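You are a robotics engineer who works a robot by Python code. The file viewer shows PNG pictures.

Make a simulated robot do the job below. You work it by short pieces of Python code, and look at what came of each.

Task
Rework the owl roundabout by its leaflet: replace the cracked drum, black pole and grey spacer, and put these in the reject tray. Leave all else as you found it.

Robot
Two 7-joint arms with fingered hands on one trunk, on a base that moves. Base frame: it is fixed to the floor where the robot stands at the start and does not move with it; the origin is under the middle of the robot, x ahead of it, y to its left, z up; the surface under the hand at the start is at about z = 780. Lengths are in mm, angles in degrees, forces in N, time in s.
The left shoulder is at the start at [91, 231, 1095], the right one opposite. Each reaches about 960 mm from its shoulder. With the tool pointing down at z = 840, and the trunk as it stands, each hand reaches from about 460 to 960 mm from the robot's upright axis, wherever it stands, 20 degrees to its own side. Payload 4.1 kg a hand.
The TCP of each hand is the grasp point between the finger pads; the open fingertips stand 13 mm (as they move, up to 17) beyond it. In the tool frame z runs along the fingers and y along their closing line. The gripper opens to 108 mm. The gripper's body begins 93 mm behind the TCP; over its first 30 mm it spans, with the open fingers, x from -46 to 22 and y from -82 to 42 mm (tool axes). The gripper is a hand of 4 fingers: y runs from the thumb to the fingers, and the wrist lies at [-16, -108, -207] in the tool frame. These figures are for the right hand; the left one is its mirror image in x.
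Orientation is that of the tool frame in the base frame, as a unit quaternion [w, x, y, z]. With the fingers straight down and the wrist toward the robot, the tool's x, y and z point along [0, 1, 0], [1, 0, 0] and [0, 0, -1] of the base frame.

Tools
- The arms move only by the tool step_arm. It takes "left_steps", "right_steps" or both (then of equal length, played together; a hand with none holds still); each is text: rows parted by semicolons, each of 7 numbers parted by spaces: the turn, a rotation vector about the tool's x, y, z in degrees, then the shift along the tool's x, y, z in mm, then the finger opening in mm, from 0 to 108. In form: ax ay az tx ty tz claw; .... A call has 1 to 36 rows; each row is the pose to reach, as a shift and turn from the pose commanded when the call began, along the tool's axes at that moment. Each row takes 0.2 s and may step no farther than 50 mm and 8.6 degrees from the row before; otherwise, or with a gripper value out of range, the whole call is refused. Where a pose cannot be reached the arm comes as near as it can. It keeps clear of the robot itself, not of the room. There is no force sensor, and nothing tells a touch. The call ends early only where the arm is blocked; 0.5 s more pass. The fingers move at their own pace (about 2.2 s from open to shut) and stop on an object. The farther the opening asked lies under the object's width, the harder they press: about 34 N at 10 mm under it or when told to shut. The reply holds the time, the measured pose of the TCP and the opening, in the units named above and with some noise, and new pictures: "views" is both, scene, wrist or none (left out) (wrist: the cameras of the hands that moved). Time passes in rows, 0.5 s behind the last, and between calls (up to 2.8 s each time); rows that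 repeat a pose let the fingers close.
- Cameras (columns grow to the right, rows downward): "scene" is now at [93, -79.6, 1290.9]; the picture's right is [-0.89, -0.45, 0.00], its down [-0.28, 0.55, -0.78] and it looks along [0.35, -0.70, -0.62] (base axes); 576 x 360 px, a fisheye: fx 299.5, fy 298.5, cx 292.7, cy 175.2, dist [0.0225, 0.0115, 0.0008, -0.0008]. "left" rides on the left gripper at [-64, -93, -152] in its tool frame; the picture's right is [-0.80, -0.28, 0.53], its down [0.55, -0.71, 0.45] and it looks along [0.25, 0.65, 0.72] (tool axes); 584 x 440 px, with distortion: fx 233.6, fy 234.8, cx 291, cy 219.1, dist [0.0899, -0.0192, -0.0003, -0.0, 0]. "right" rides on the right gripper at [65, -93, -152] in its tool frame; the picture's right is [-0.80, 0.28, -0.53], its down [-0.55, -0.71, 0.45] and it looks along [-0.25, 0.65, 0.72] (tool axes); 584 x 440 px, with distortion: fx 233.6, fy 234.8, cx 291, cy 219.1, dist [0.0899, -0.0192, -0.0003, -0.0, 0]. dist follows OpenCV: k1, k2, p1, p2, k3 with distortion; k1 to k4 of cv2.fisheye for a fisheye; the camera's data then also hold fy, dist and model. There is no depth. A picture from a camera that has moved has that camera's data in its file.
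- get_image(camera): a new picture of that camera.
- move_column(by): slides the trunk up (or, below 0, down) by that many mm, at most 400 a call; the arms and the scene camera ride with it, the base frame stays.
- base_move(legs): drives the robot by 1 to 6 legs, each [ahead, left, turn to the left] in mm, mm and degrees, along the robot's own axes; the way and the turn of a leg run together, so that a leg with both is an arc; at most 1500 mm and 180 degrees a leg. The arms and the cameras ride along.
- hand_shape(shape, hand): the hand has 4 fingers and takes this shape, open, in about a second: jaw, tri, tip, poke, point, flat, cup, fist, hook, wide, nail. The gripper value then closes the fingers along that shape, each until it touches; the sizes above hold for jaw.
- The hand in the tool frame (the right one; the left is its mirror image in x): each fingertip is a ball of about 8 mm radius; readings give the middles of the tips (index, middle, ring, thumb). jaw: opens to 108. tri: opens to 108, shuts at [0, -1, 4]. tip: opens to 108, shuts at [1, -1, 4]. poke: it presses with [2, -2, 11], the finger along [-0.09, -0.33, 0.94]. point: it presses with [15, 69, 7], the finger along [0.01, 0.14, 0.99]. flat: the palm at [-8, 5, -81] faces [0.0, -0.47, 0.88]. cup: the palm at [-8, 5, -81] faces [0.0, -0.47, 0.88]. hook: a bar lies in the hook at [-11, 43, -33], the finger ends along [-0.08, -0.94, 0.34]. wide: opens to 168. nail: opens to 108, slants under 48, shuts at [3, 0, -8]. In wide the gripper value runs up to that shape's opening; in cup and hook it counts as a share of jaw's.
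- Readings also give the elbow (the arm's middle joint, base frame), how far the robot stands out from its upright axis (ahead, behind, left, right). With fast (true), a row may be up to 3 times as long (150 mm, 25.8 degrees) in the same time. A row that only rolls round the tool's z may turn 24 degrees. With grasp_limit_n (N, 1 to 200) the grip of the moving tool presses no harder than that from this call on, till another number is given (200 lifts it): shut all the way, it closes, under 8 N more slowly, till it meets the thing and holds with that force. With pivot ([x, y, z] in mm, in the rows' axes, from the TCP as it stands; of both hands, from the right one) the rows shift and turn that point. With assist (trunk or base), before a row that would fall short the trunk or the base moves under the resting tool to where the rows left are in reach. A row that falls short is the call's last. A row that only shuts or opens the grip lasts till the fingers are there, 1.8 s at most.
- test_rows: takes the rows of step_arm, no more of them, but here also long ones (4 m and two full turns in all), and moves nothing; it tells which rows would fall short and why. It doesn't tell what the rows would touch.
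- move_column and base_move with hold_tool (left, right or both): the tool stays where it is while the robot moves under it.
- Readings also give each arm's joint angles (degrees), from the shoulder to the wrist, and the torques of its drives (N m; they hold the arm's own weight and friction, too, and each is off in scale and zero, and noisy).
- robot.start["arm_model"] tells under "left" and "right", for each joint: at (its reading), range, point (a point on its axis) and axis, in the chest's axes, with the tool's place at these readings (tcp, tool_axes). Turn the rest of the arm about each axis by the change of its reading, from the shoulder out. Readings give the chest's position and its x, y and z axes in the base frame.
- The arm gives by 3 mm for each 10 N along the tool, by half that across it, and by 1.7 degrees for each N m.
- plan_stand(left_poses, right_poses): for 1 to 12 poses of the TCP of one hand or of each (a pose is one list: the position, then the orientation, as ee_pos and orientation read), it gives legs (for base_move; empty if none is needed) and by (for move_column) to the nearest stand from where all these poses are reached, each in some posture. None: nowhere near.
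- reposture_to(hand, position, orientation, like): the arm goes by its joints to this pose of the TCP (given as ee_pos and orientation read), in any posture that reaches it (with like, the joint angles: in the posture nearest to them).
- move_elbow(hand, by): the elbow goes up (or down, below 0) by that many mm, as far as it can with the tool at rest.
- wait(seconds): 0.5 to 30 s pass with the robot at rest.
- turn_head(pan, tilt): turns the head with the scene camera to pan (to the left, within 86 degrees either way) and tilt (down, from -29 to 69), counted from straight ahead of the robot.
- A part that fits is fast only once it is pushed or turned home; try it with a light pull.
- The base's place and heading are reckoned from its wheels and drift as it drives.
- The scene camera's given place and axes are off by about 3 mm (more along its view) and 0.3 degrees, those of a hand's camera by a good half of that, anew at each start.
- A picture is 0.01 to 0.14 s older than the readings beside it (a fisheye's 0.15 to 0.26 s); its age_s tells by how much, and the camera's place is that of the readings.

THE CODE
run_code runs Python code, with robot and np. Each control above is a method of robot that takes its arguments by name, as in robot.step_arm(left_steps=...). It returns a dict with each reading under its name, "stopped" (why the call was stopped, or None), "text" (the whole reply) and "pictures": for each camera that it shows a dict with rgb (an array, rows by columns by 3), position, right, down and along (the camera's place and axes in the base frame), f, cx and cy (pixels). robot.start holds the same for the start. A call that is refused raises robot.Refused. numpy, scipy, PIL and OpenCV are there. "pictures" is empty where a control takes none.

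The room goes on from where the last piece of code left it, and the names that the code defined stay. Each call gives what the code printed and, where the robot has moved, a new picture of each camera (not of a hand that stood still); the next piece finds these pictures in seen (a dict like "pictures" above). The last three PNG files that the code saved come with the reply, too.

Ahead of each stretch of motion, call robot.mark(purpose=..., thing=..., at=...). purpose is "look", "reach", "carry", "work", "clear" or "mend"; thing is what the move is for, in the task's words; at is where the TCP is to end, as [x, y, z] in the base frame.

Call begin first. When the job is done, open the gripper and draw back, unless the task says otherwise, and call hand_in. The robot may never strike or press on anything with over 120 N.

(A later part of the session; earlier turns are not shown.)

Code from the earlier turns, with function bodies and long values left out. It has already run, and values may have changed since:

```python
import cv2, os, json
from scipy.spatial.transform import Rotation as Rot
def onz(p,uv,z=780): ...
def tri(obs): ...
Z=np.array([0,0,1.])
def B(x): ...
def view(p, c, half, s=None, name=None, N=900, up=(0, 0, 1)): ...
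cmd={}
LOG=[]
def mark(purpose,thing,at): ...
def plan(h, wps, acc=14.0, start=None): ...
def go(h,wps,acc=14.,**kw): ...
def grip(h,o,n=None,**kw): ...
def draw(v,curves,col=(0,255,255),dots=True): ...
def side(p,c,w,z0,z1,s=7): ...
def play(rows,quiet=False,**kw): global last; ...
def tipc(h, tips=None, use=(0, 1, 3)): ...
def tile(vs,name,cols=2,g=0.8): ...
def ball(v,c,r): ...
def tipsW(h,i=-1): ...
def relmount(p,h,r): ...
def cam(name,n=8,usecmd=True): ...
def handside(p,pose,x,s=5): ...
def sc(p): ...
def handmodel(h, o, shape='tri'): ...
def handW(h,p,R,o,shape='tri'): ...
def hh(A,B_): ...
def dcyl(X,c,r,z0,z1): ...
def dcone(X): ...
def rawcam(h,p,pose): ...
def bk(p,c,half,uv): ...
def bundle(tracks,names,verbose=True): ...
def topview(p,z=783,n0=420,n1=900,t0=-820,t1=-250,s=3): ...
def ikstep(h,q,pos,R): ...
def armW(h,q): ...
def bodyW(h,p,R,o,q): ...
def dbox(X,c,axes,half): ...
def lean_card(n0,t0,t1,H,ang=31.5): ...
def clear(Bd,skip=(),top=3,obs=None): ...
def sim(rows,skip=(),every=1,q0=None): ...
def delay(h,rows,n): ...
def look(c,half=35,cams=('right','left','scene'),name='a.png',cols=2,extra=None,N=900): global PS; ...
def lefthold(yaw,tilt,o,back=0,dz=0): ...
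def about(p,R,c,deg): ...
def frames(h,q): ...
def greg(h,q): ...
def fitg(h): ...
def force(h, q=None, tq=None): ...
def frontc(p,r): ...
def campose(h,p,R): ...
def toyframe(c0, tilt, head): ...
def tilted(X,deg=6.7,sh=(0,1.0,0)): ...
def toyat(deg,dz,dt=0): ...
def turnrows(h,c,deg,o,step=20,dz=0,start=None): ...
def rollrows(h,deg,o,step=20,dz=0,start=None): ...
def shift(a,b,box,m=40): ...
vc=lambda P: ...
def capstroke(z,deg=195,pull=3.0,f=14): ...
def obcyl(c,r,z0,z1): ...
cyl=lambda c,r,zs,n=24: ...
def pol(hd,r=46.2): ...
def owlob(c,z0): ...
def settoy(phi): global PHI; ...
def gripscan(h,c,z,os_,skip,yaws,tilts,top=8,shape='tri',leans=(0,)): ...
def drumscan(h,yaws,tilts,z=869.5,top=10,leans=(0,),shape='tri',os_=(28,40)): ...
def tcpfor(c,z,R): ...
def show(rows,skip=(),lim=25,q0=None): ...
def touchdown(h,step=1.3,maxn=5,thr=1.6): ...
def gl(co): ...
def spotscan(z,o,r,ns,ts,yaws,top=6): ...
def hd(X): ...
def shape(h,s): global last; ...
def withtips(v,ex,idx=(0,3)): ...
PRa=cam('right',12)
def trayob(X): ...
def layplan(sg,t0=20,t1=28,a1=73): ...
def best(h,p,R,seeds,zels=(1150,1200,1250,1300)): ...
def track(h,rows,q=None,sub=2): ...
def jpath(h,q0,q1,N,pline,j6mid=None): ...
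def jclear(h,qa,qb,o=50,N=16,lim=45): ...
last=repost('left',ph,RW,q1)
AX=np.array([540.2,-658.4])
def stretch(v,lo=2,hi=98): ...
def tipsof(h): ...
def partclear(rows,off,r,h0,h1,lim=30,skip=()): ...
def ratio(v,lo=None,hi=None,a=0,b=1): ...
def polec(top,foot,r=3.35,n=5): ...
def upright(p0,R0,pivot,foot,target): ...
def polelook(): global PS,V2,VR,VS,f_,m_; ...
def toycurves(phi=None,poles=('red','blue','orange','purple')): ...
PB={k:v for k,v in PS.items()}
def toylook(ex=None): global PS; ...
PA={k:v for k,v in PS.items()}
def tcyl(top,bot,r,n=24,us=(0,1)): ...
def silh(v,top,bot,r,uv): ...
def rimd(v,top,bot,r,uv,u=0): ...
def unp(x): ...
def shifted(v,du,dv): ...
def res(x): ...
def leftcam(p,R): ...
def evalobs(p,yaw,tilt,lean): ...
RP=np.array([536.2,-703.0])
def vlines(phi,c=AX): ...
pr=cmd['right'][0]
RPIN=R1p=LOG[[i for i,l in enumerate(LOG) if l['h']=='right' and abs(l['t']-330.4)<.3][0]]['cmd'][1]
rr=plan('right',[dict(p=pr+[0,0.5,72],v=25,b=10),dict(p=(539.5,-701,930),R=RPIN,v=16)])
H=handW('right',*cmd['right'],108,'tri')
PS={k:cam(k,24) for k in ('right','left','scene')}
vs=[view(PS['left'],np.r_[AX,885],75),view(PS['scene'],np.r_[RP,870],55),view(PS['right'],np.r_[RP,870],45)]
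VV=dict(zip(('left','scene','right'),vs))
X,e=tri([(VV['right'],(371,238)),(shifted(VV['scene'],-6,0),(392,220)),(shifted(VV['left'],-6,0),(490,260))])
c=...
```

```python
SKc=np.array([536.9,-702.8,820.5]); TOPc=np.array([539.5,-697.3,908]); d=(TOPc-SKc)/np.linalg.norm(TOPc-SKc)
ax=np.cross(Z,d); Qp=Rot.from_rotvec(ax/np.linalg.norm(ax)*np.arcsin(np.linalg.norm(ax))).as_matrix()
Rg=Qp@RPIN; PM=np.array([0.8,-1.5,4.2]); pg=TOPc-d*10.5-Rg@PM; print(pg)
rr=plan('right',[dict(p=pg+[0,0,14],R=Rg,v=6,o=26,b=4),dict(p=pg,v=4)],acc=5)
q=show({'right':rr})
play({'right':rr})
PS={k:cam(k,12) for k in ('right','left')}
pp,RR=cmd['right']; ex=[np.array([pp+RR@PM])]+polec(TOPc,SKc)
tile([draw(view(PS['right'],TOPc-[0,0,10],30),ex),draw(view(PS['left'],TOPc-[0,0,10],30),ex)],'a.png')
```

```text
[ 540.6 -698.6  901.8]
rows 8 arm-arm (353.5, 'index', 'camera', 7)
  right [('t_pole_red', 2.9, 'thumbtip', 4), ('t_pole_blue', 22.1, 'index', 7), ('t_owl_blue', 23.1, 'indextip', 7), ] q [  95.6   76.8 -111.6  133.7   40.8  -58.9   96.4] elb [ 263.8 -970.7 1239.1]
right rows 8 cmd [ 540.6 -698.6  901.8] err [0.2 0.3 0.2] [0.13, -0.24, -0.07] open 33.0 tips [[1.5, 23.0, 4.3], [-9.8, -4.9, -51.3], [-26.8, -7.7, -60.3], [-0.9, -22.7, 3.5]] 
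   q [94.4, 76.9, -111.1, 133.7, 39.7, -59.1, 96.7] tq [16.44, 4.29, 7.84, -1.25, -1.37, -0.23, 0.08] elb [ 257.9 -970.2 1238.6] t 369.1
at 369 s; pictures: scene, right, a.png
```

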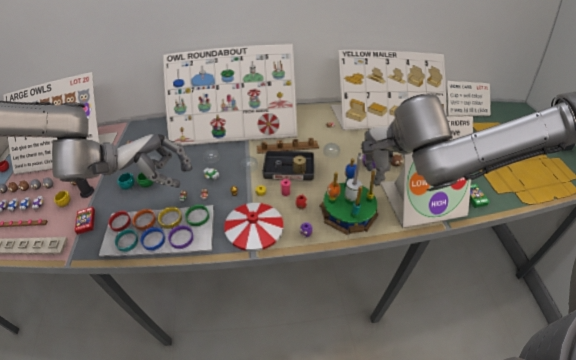

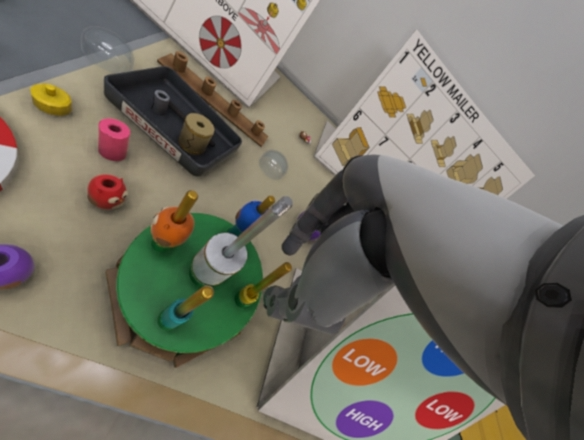

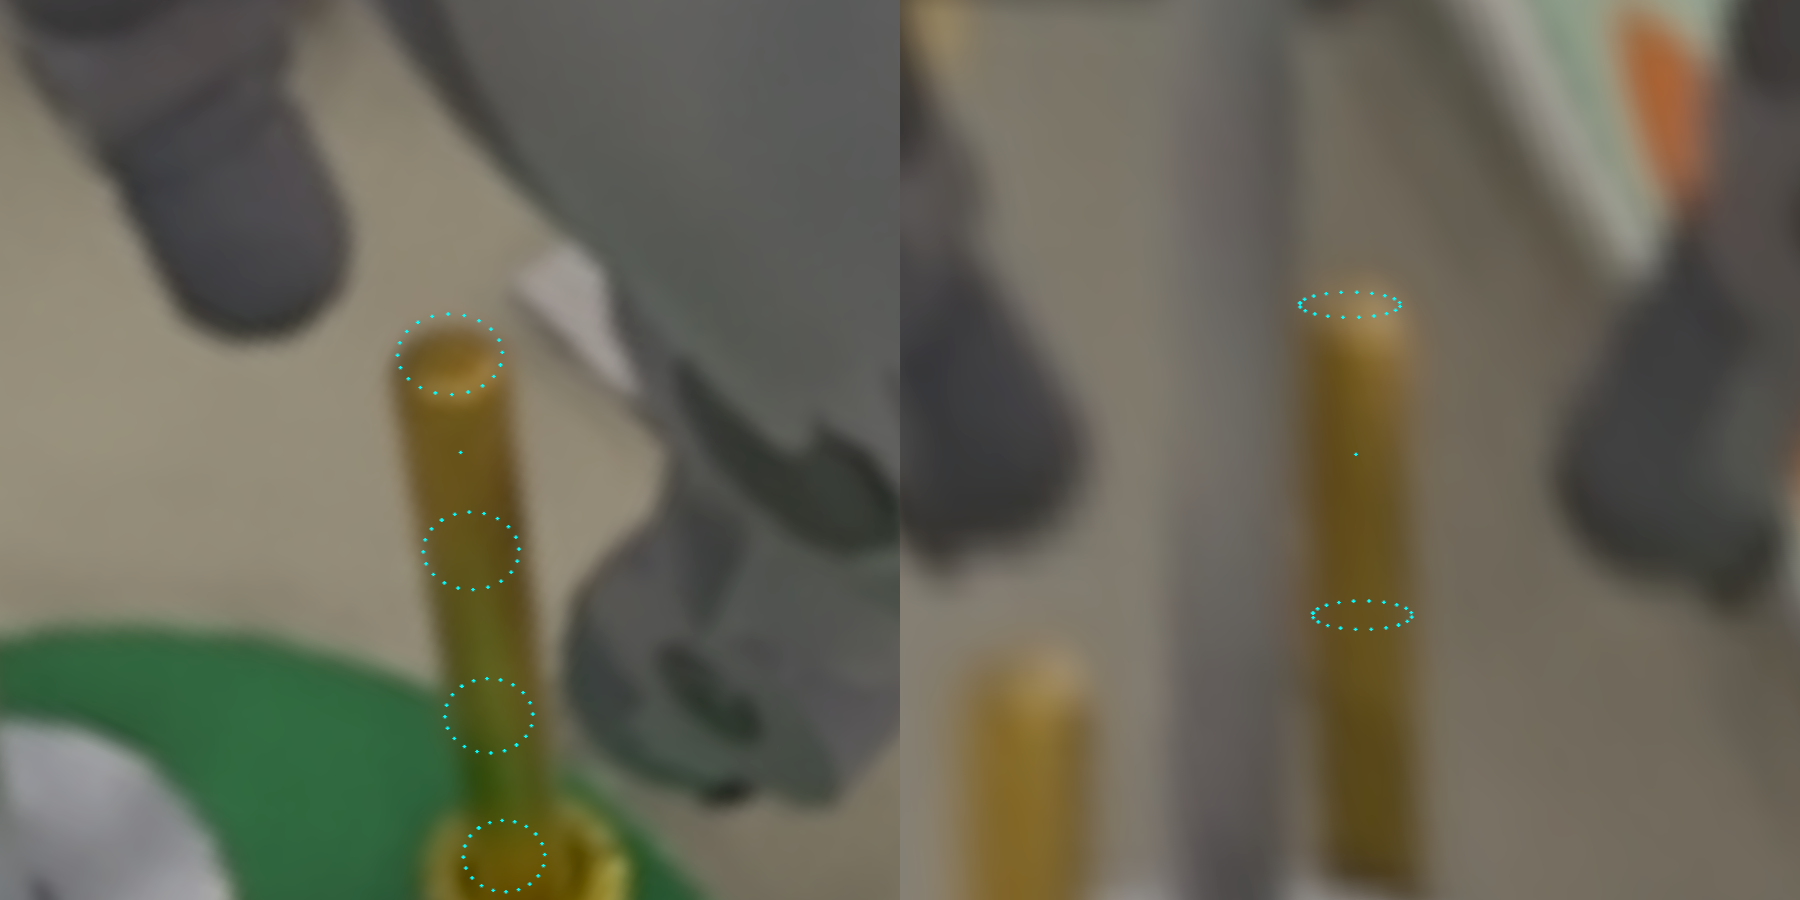

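```python
pp,RR=cmd['right']
play({'right':[(pp+[-0.3,0.3,0],RR,26)]+[(pp+[-0.3,0.3,0],RR,0)]},grasp_limit_n=6,quiet=True)
if last['right_opening']>7: grip('right',0,6,quiet=True)
print(last['right_opening'],last['right_fingertips'])
pp,RR=cmd['right']; tp=np.array(last['right_fingertips']); MID=(tp[0]+tp[3])/2
PS={k:cam(k,12) for k in ('right','left')}
ex=polec(TOPc,SKc)
tile([draw(view(PS['right'],TOPc-[0,0,35],40),ex),draw(view(PS['left'],TOPc-[0,0,20],40),ex)],'a.png'); print(pp+RR@MID)
```

```text
3.4 [[0.6, 7.9, 4.9], [-10.4, -4.2, -53.9], [-27.1, -7.2, -62.4], [1.3, -12.4, 2.4]]
[ 538.1 -697.5  898.1]
at 371 s; pictures: scene, right, a.png
```

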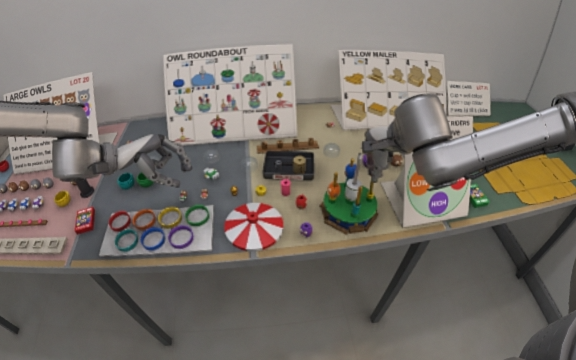

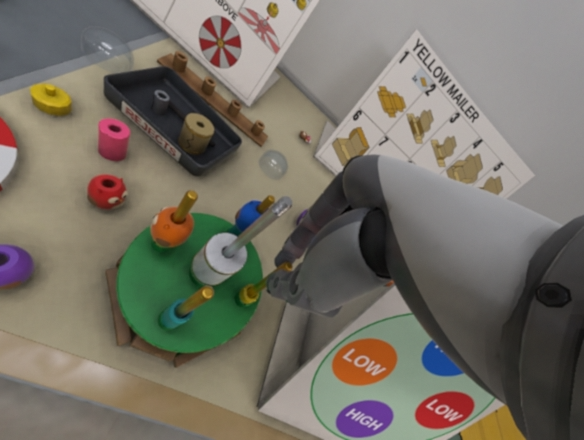

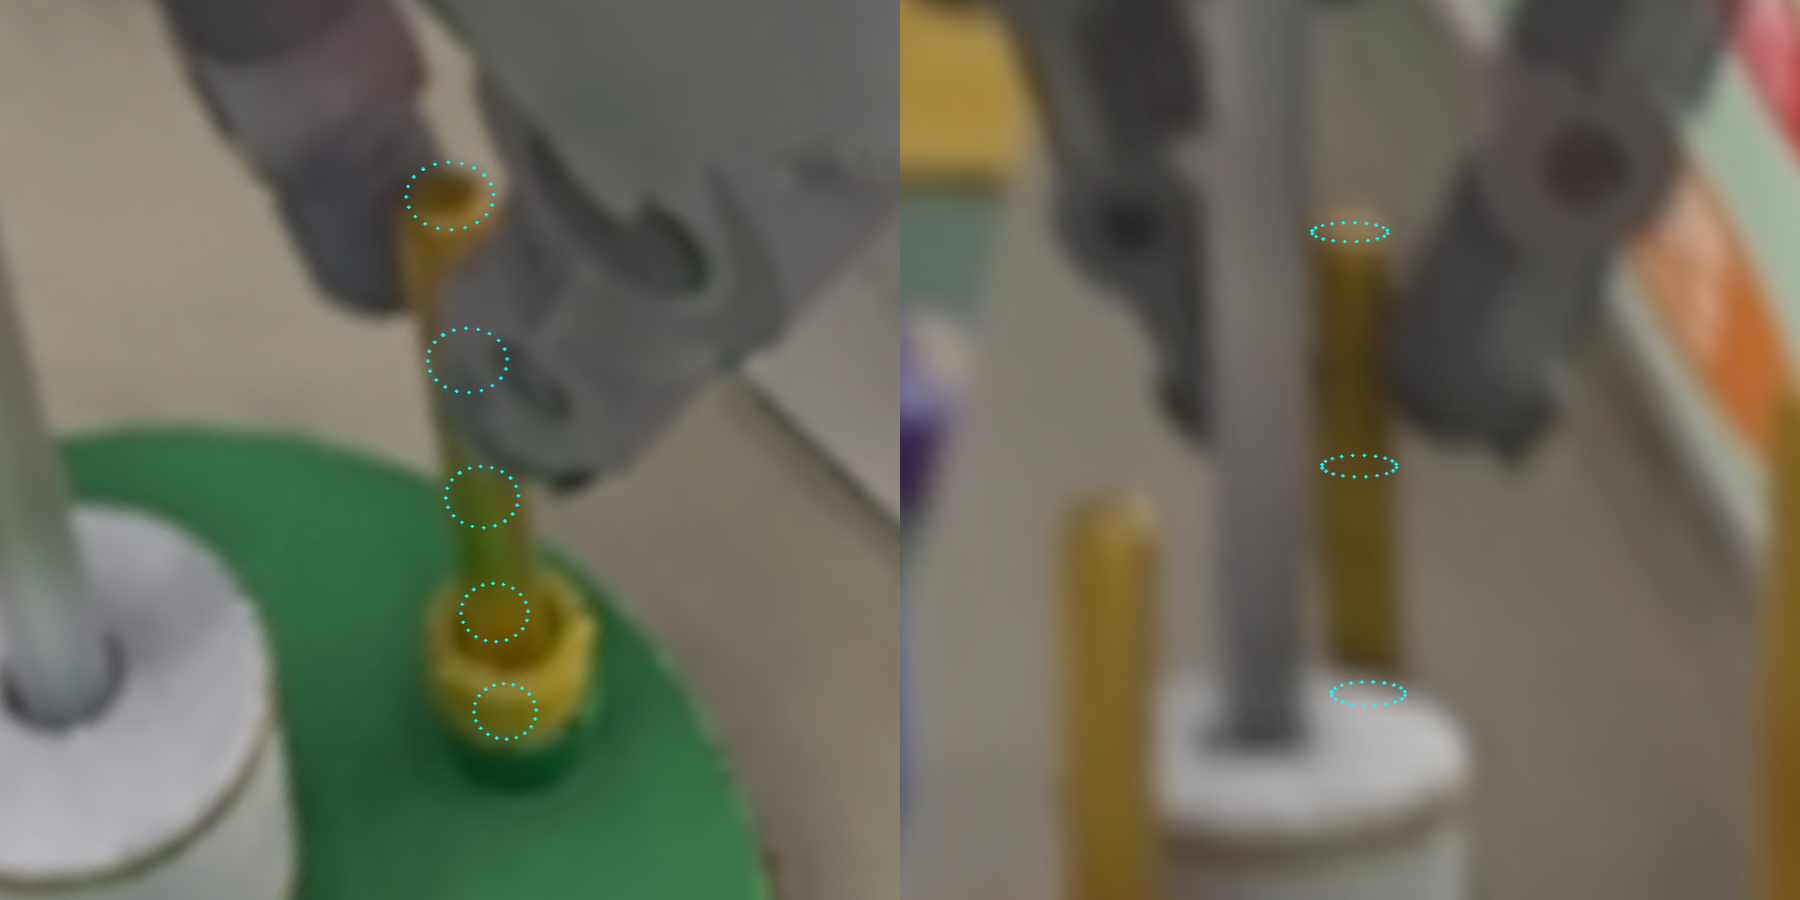

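```python
pp,RR=cmd['right']; SKc=np.array([535.5,-702.8,820.5]); midp=np.array([538.4,-697.8,898.1])
FOOT=RR.T@(SKc-pp); MID=RR.T@(midp-pp)
pU,RU=upright(pp,RR,midp,SKc,SKc); print(pU,RU[:,2],RPIN[:,2])
go('right',[dict(p=pU+[0,0,4],R=RU,v=8,b=2),dict(p=pU+[0,0,11],v=3)],acc=6); print(force('right'))
def plook():
    global PS
    PS={k:cam(k,16) for k in ('right','left','scene')}; pp,RR=cmd['right']; ex=polec(pp+RR@MID,pp+RR@FOOT)+cyl(SKc,8.2,[820.5,829.5])
    tile([view(PS['right'],SKc+[0,0,15],22),draw(view(PS['right'],SKc+[0,0,50],45),ex),draw(view(PS['left'],np.r_[AX,885],75),vlines(263.5)),draw(view(PS['scene'],np.r_[AX,870],85),vlines(263.5))],'a.png')
plook()
```

```text
[ 537.3 -703.5  902. ] [ 0.1  0.  -1. ] [ 0.  0. -1.]
right rows 7 cmd [ 537.3 -703.5  913. ] err [-0.8 -0.6  0.7] [-0.03, 0.04, -0.22] open 3.8 tips [[0.6, 8.0, 4.4], [-9.3, -3.1, -62.9], [-27.4, -3.5, -70.9], [1.3, -12.4, 2.4]] 
   q [93.3, 80.7, -109.8, 135.1, 37.7, -56.1, 97.4] tq [15.83, 2.98, 8.01, -1.42, -1.39, -0.22, 0.05] elb [ 237.1 -987.5 1237.6] t 372.8
([-0.5, 0.0, 0.4], [1.1, 0.3, 1.0])
at 373 s; pictures: scene, right, a.png
```

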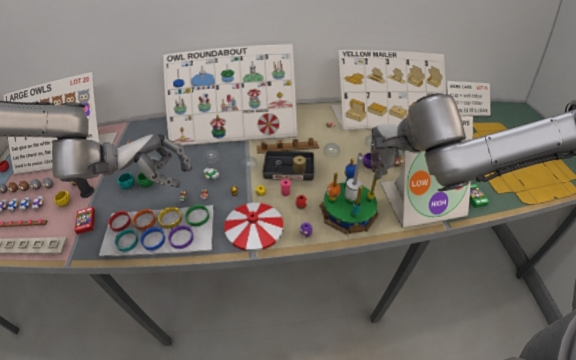

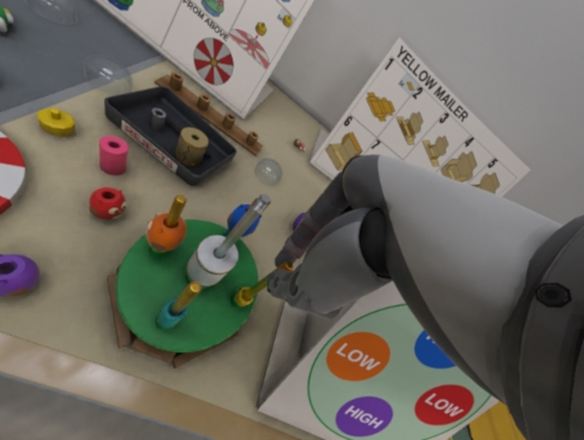

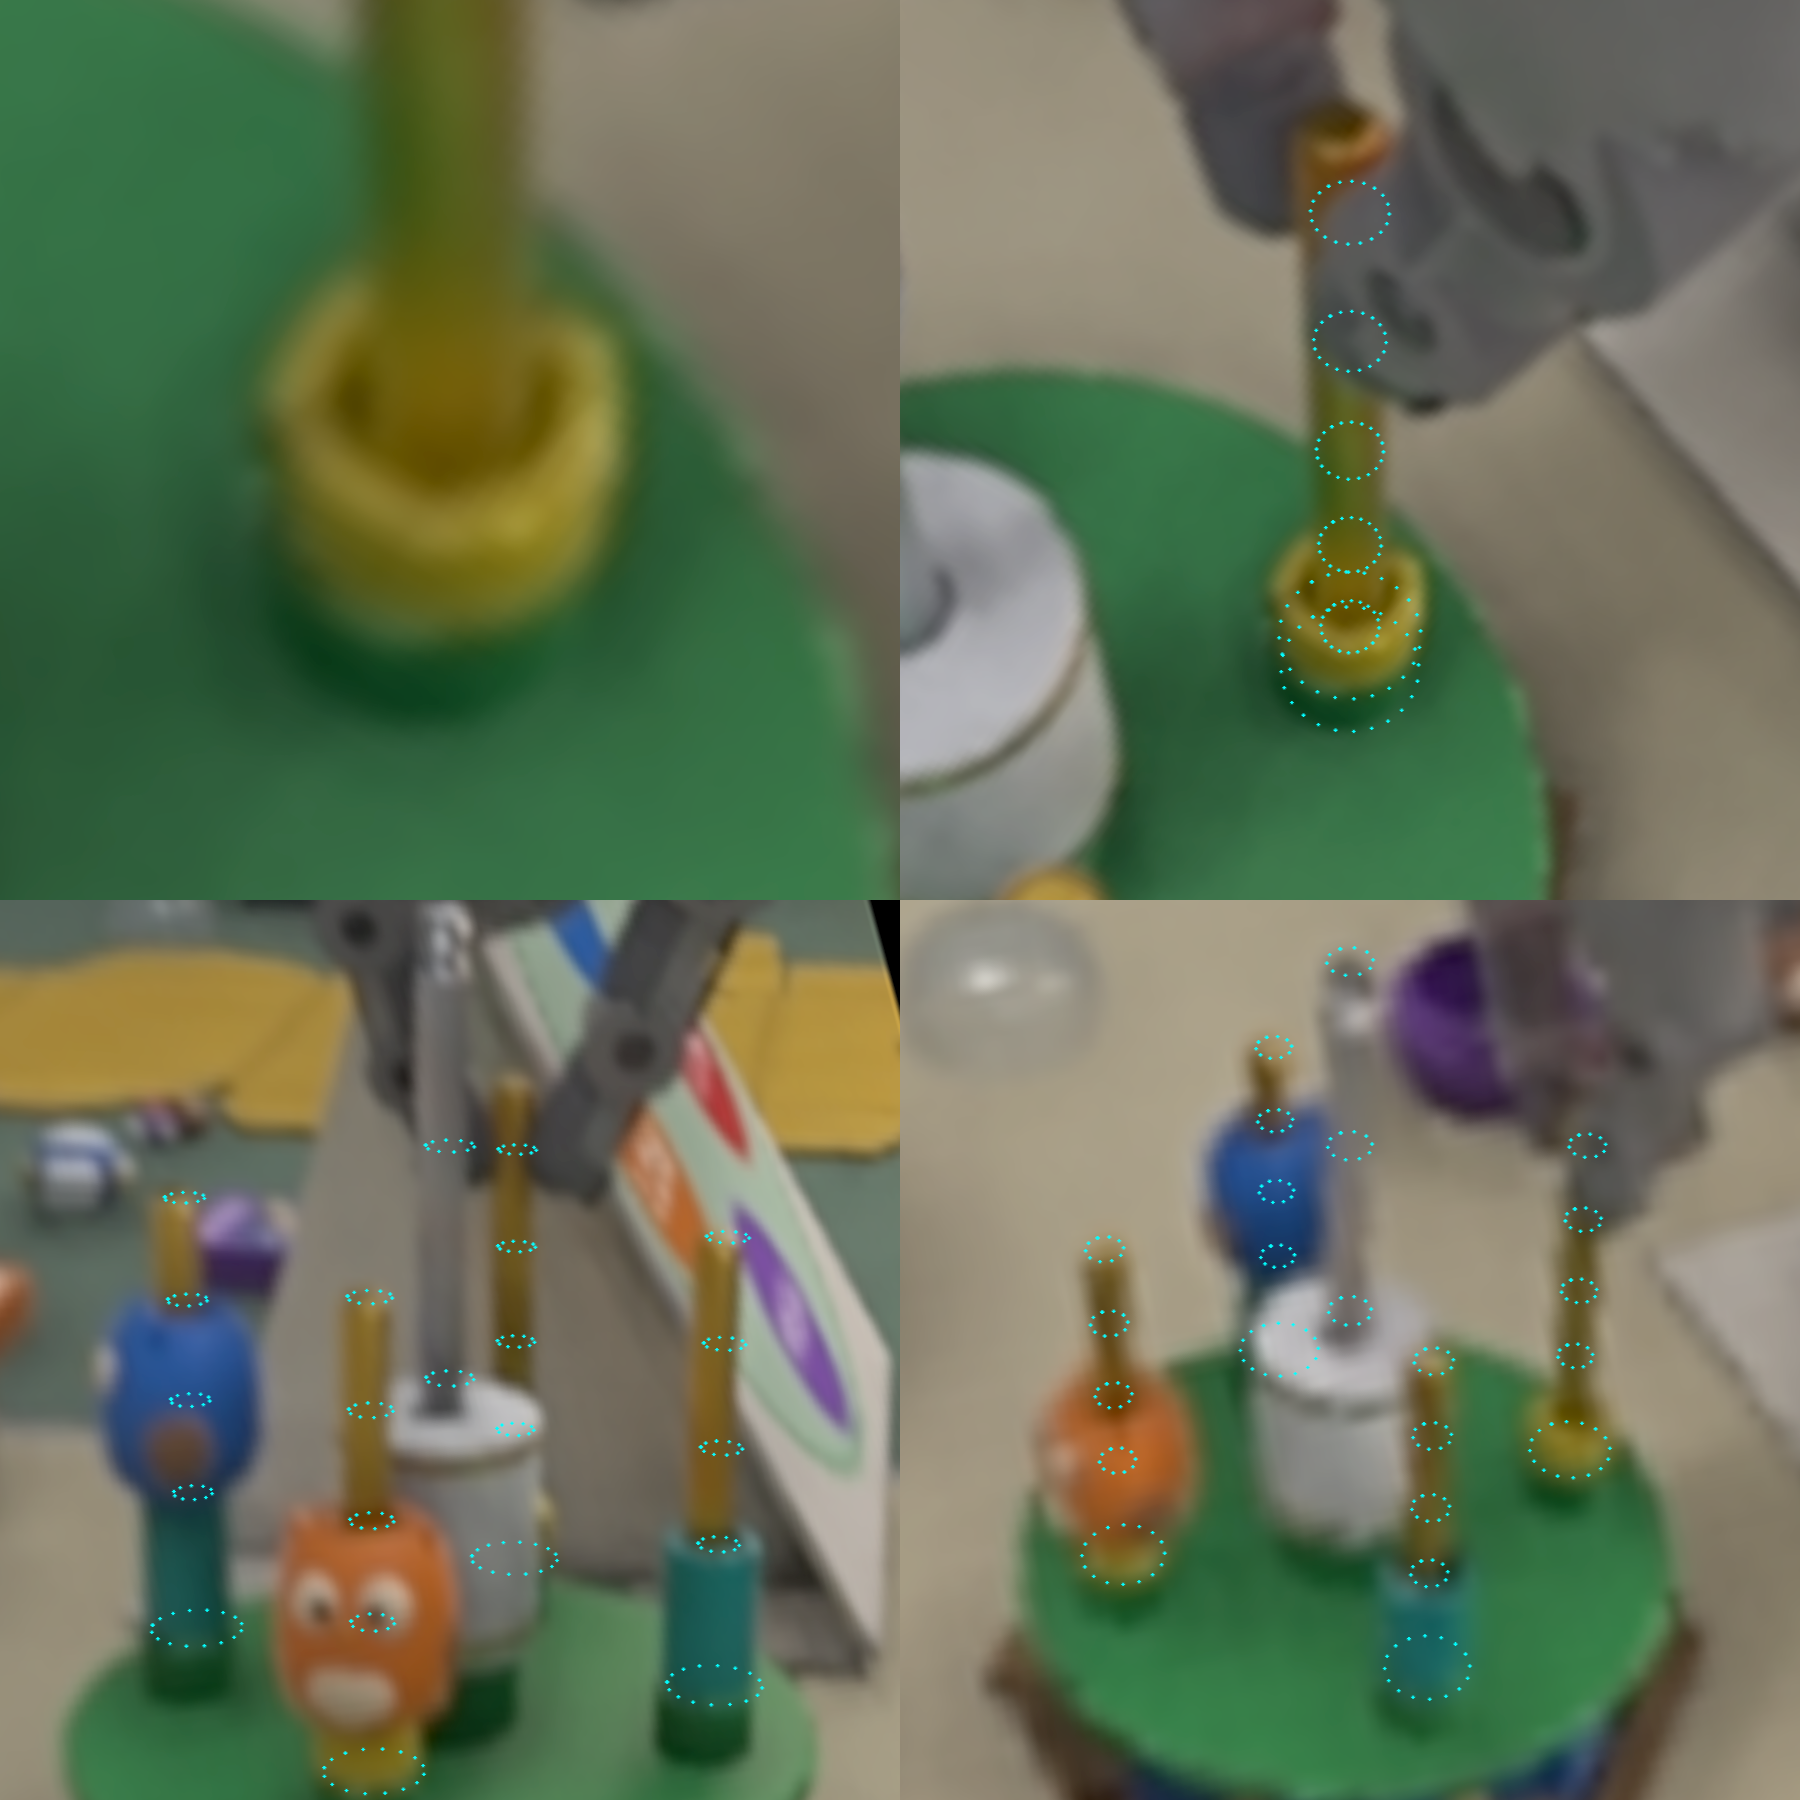

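```python
pp,RR=cmd['right']; N0=np.array([538.4,-703.0,902])
mark('work','press the gold pole home',N0+[0,-6,-16])
W=[N0+[0,0,10.6],N0+[0,0,9.4],N0+[0,0,7.6],N0+[0,0,5.4],N0+[0,0,3],N0+[0,0,1.2],N0+[0,0,0.3]]
play({'right':[(w,RR,0) for w in W]}); print(force('right'))
plook()
```

```text
right rows 7 cmd [ 538.4 -703.   902.3] err [-0.4 -0.2  0.3] [-0.04, 0.04, -0.15] open 3.8 tips [[0.6, 8.0, 4.4], [-9.3, -3.1, -62.9], [-27.4, -3.5, -70.9], [1.3, -12.4, 2.4]] 
   q [91.7, 79.9, -109.7, 134.5, 36.0, -56.0, 98.3] tq [16.12, 4.43, 8.14, -1.31, -1.41, -0.2, 0.05] elb [ 243.1 -986.7 1235.5] t 374.8
([0.2, 0.3, -0.6], [1.1, 0.3, 1.0])
at 375 s; pictures: scene, right, a.png
```

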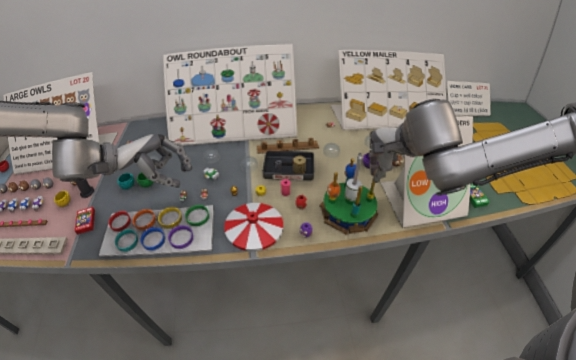

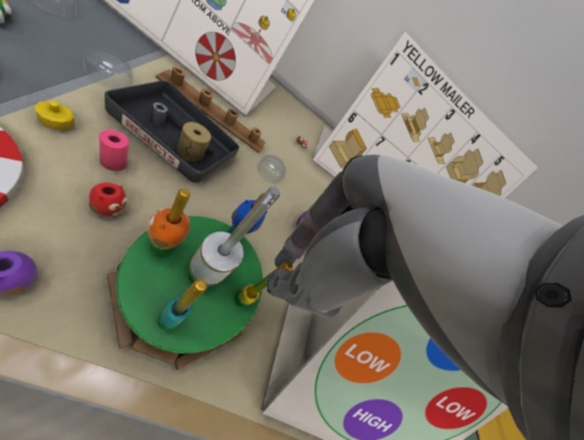

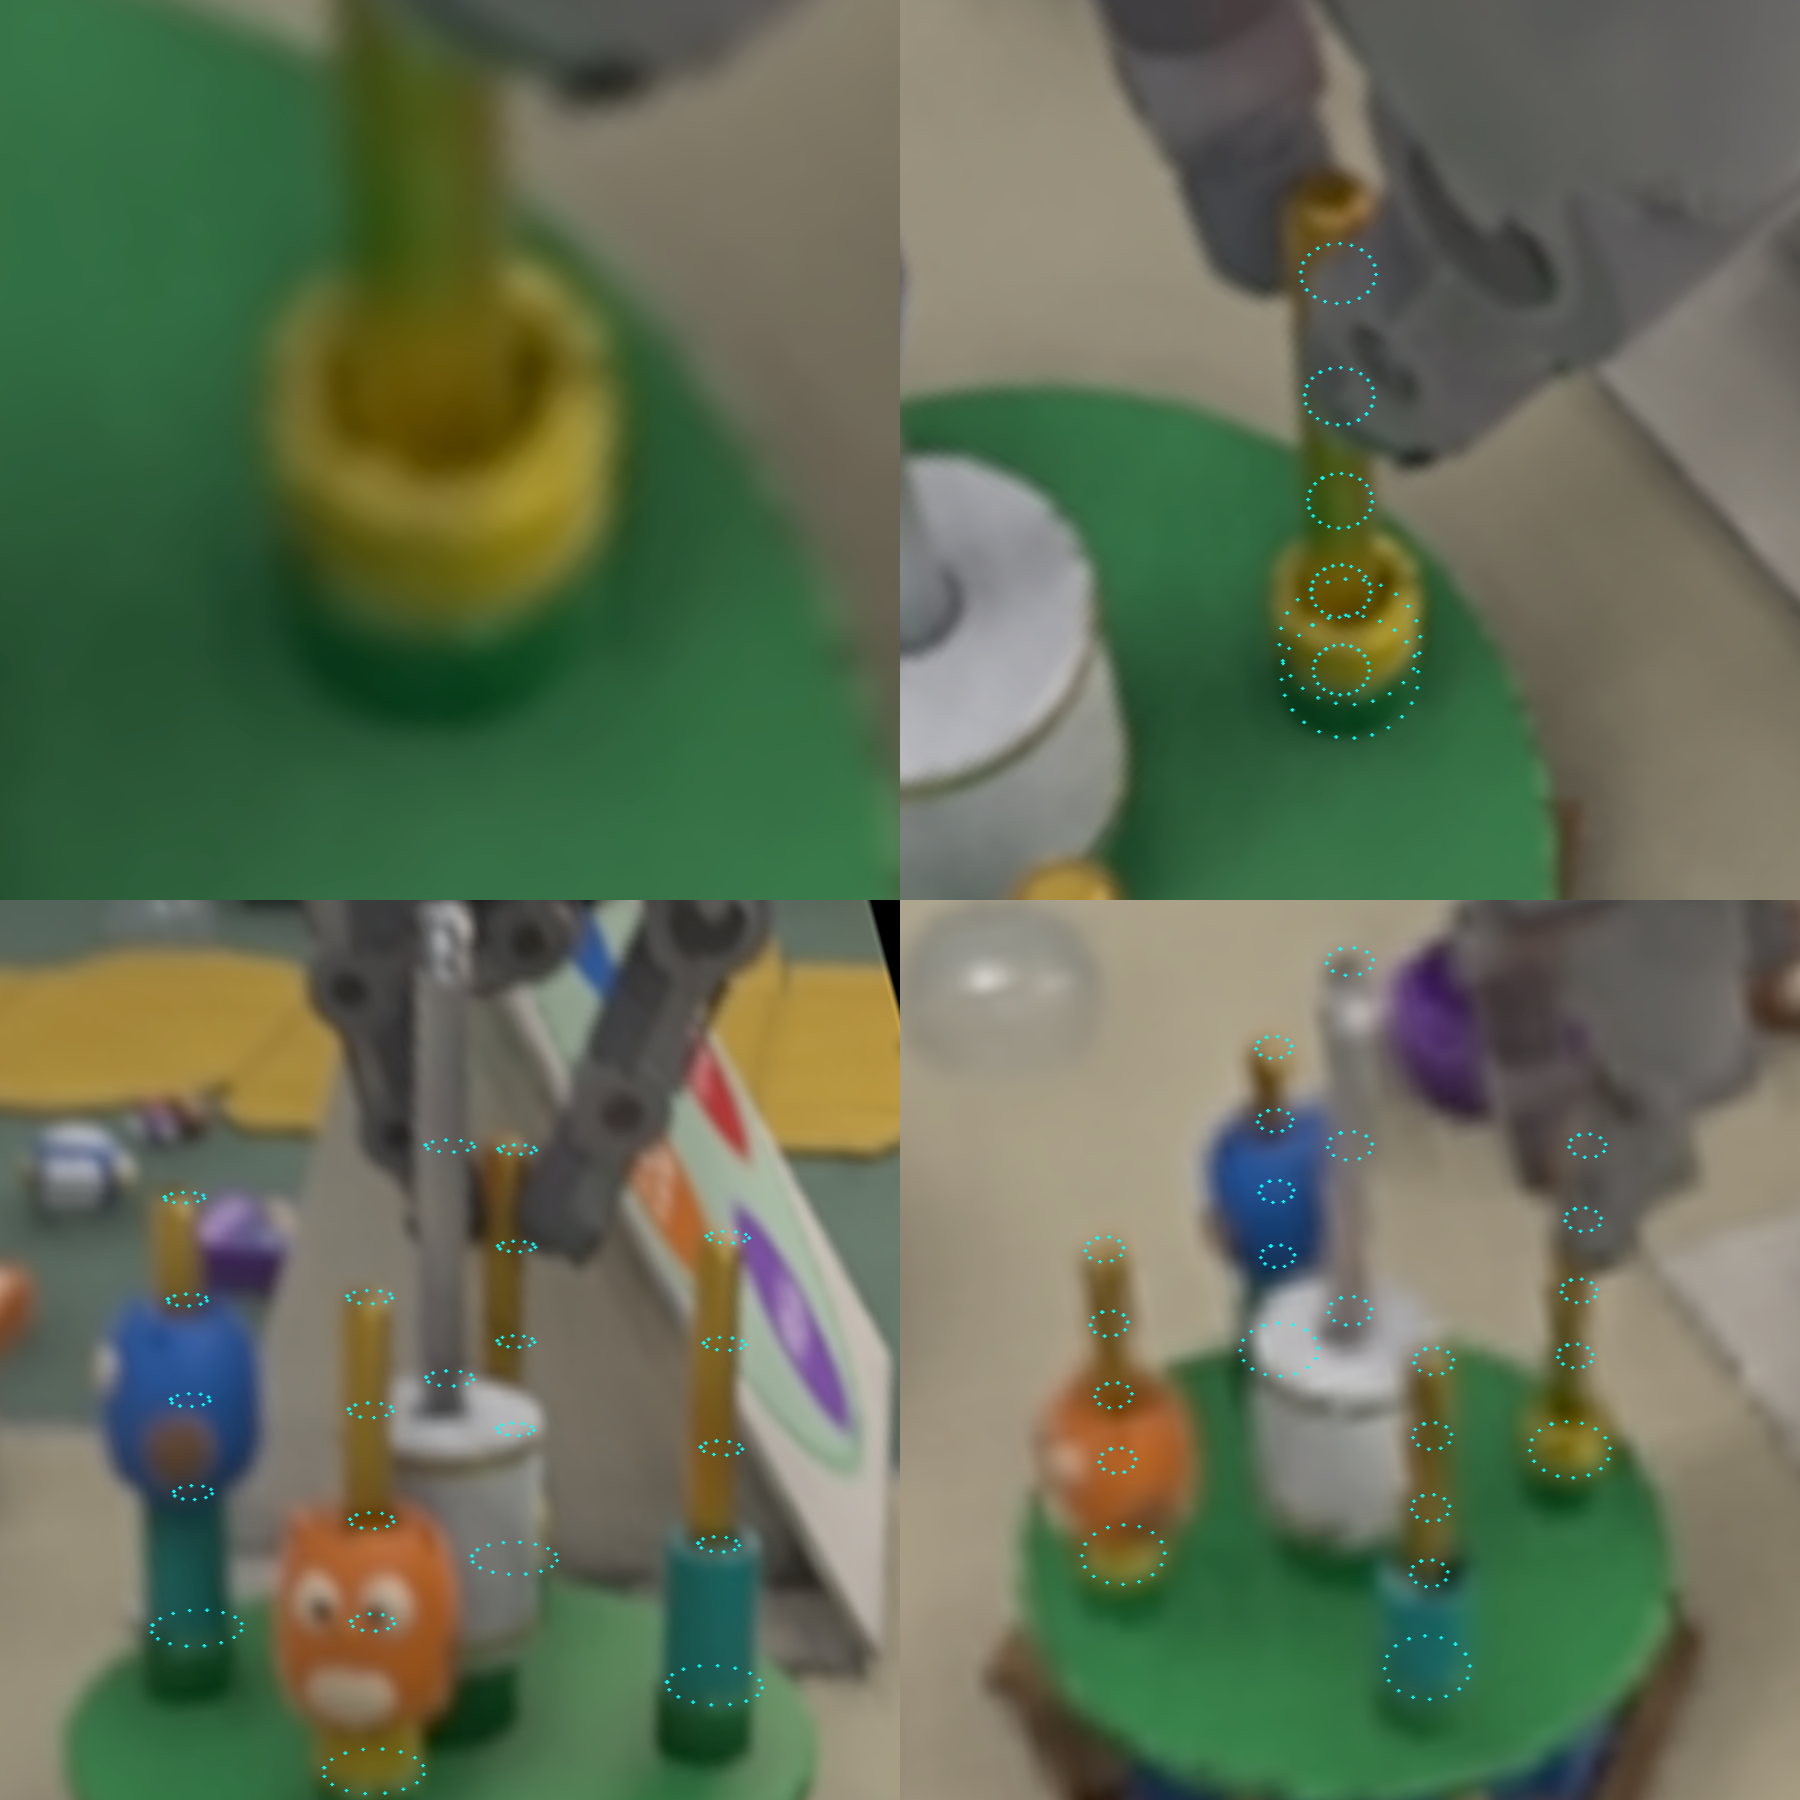

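```python
pp,RR=cmd['right']; N0=np.array([538.2,-703.4,901])
W=[(0,0,0.3),(0,-1.2,-1),(0,-3,-2.8),(0,-4.3,-5),(0,-5,-8),(0,-5.6,-11),(0,-6,-14),(0,-6.3,-16.5),(0,-6.3,-17.5)]
play({'right':[(N0+w,RR,0) for w in W]},grasp_limit_n=20); print(force('right'))
plook()
```

```text
right rows 9 cmd [ 538.2 -709.7  883.5] err [0.3 1.4 2. ] [0.03, 0.13, -0.06] open 1.0 tips [[2.7, 1.0, 2.5], [-9.3, -3.1, -62.9], [-27.4, -3.5, -70.9], [1.7, -4.6, 1.3]] 
   q [90.3, 79.6, -111.4, 133.5, 32.6, -54.6, 99.8] tq [14.51, 4.67, 6.37, -1.99, -0.88, -0.78, -0.07] elb [ 244.2 -989.  1225.2] t 377.1
([-0.6, 2.5, 3.0], [1.1, 0.4, 1.0])
at 377 s; pictures: scene, right, a.png
```

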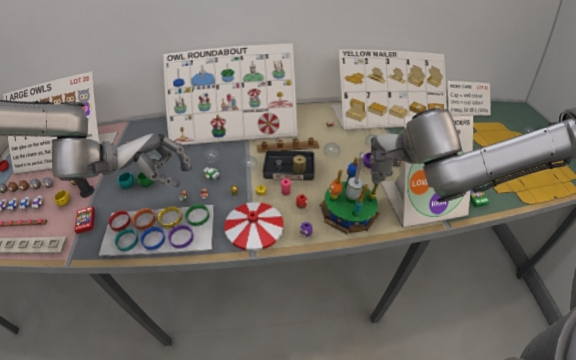

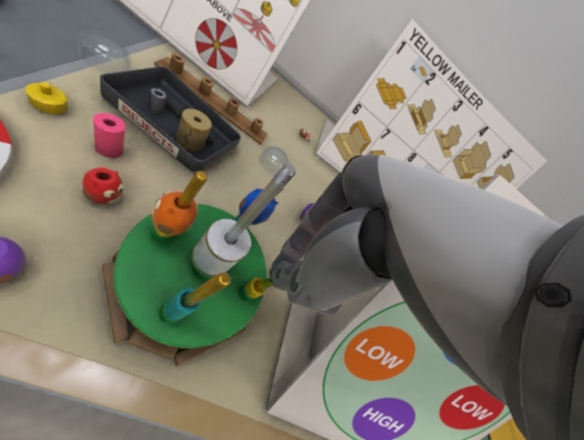

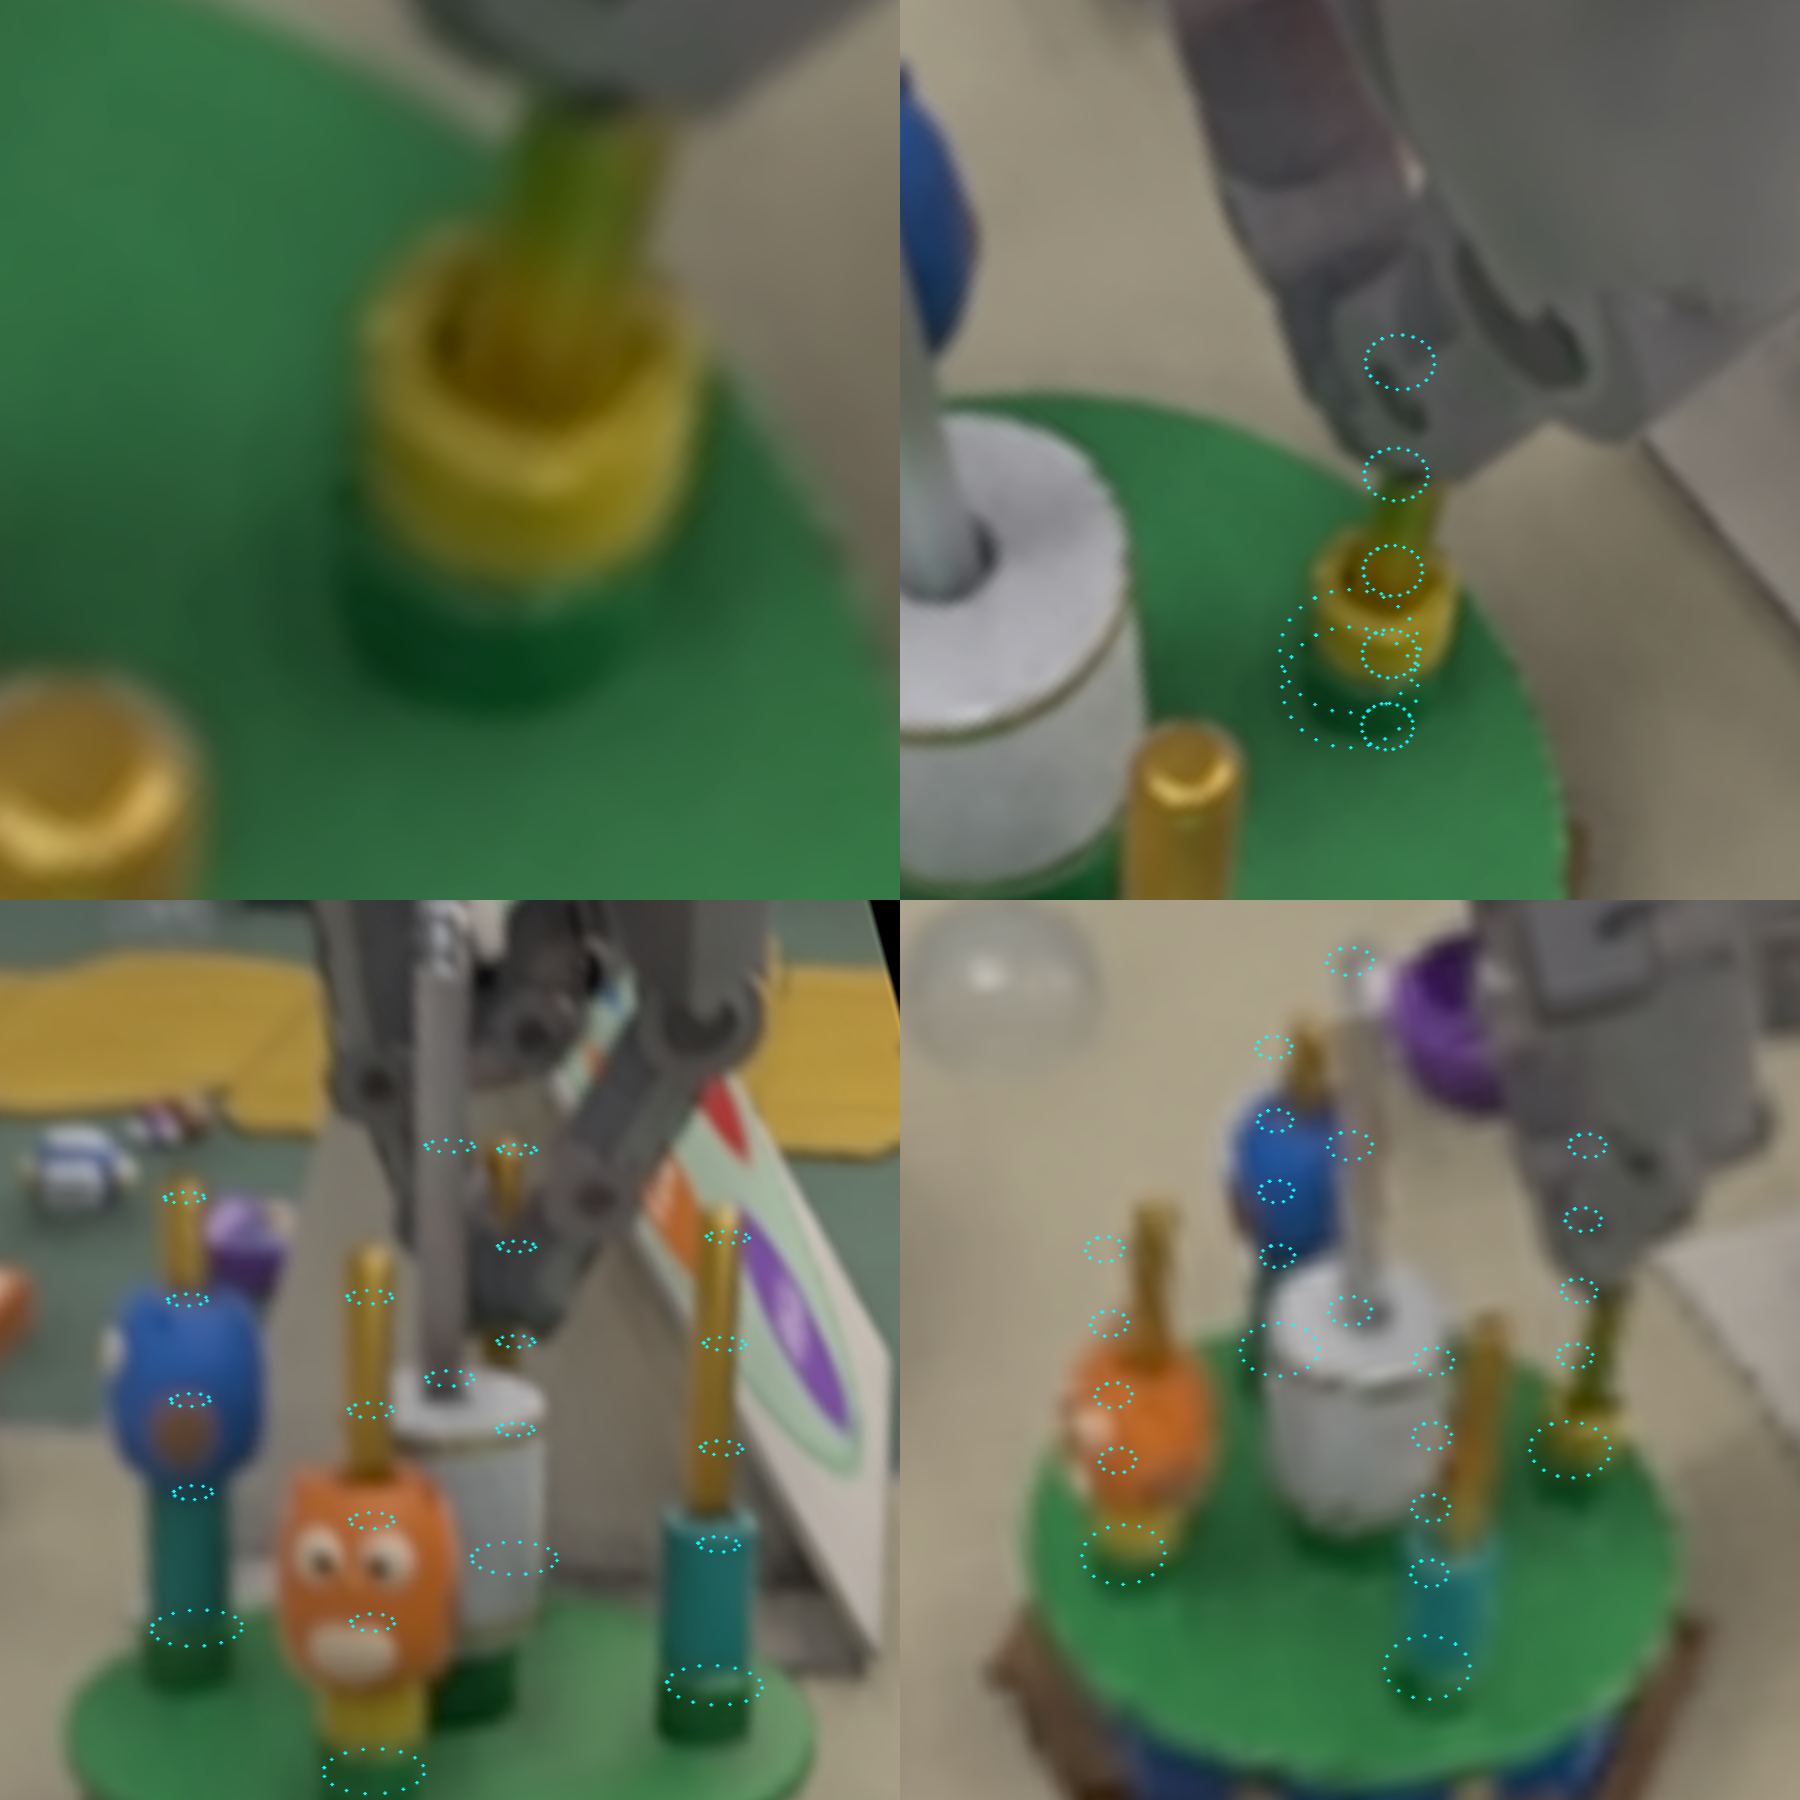

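```python
pp,RR=cmd['right']
mark('mend','gold pole (slipped from the pinch)',pp+[0,16,3])
W=[(0,1.5,0),(0,4,0),(0,7,0.3),(0,10,0.8),(0,13,1.5),(0,15,2.5),(0,16,3)]
rr=[(pp+w,RR,0) for w in W]
q=show({'right':rr},skip=('t_pole_red',))
play({'right':rr},grasp_limit_n=6); print(force('right'))
plook()
```

```text
rows 7 arm-arm (356.9, 'indextip', 'camera', 6)
  right [('t_drum', 13.8, 'indextip', 6), ('axle', 18.2, 'palm', 6), ('t_owl_blue', 19.5, 'index', 6), ('t_pole_blue', 21.2, 'index', 6), ] q [  90.9   77.8 -110.9  134.    33.3  -56.3  101.2] elb [ 258.8 -979.7 1221.9]
right rows 7 cmd [ 538.2 -693.7  886.5] err [-0.1 -0.1  1.6] [0.02, 0.29, -0.06] open 0.2 tips [[2.0, 1.9, 3.8], [-8.7, -1.8, -62.6], [-27.2, -3.6, -69.6], [0.9, -6.7, 3.6]] 
   q [90.6, 77.8, -110.6, 134.0, 33.4, -56.6, 101.0] tq [15.49, 4.15, 8.01, -1.0, -1.48, -0.31, 0.04] elb [ 255.4 -981.1 1226.3] t 379.0
([-0.9, 0.2, 0.4], [1.1, 0.4, 1.0])
at 379 s; pictures: scene, right, a.png
```

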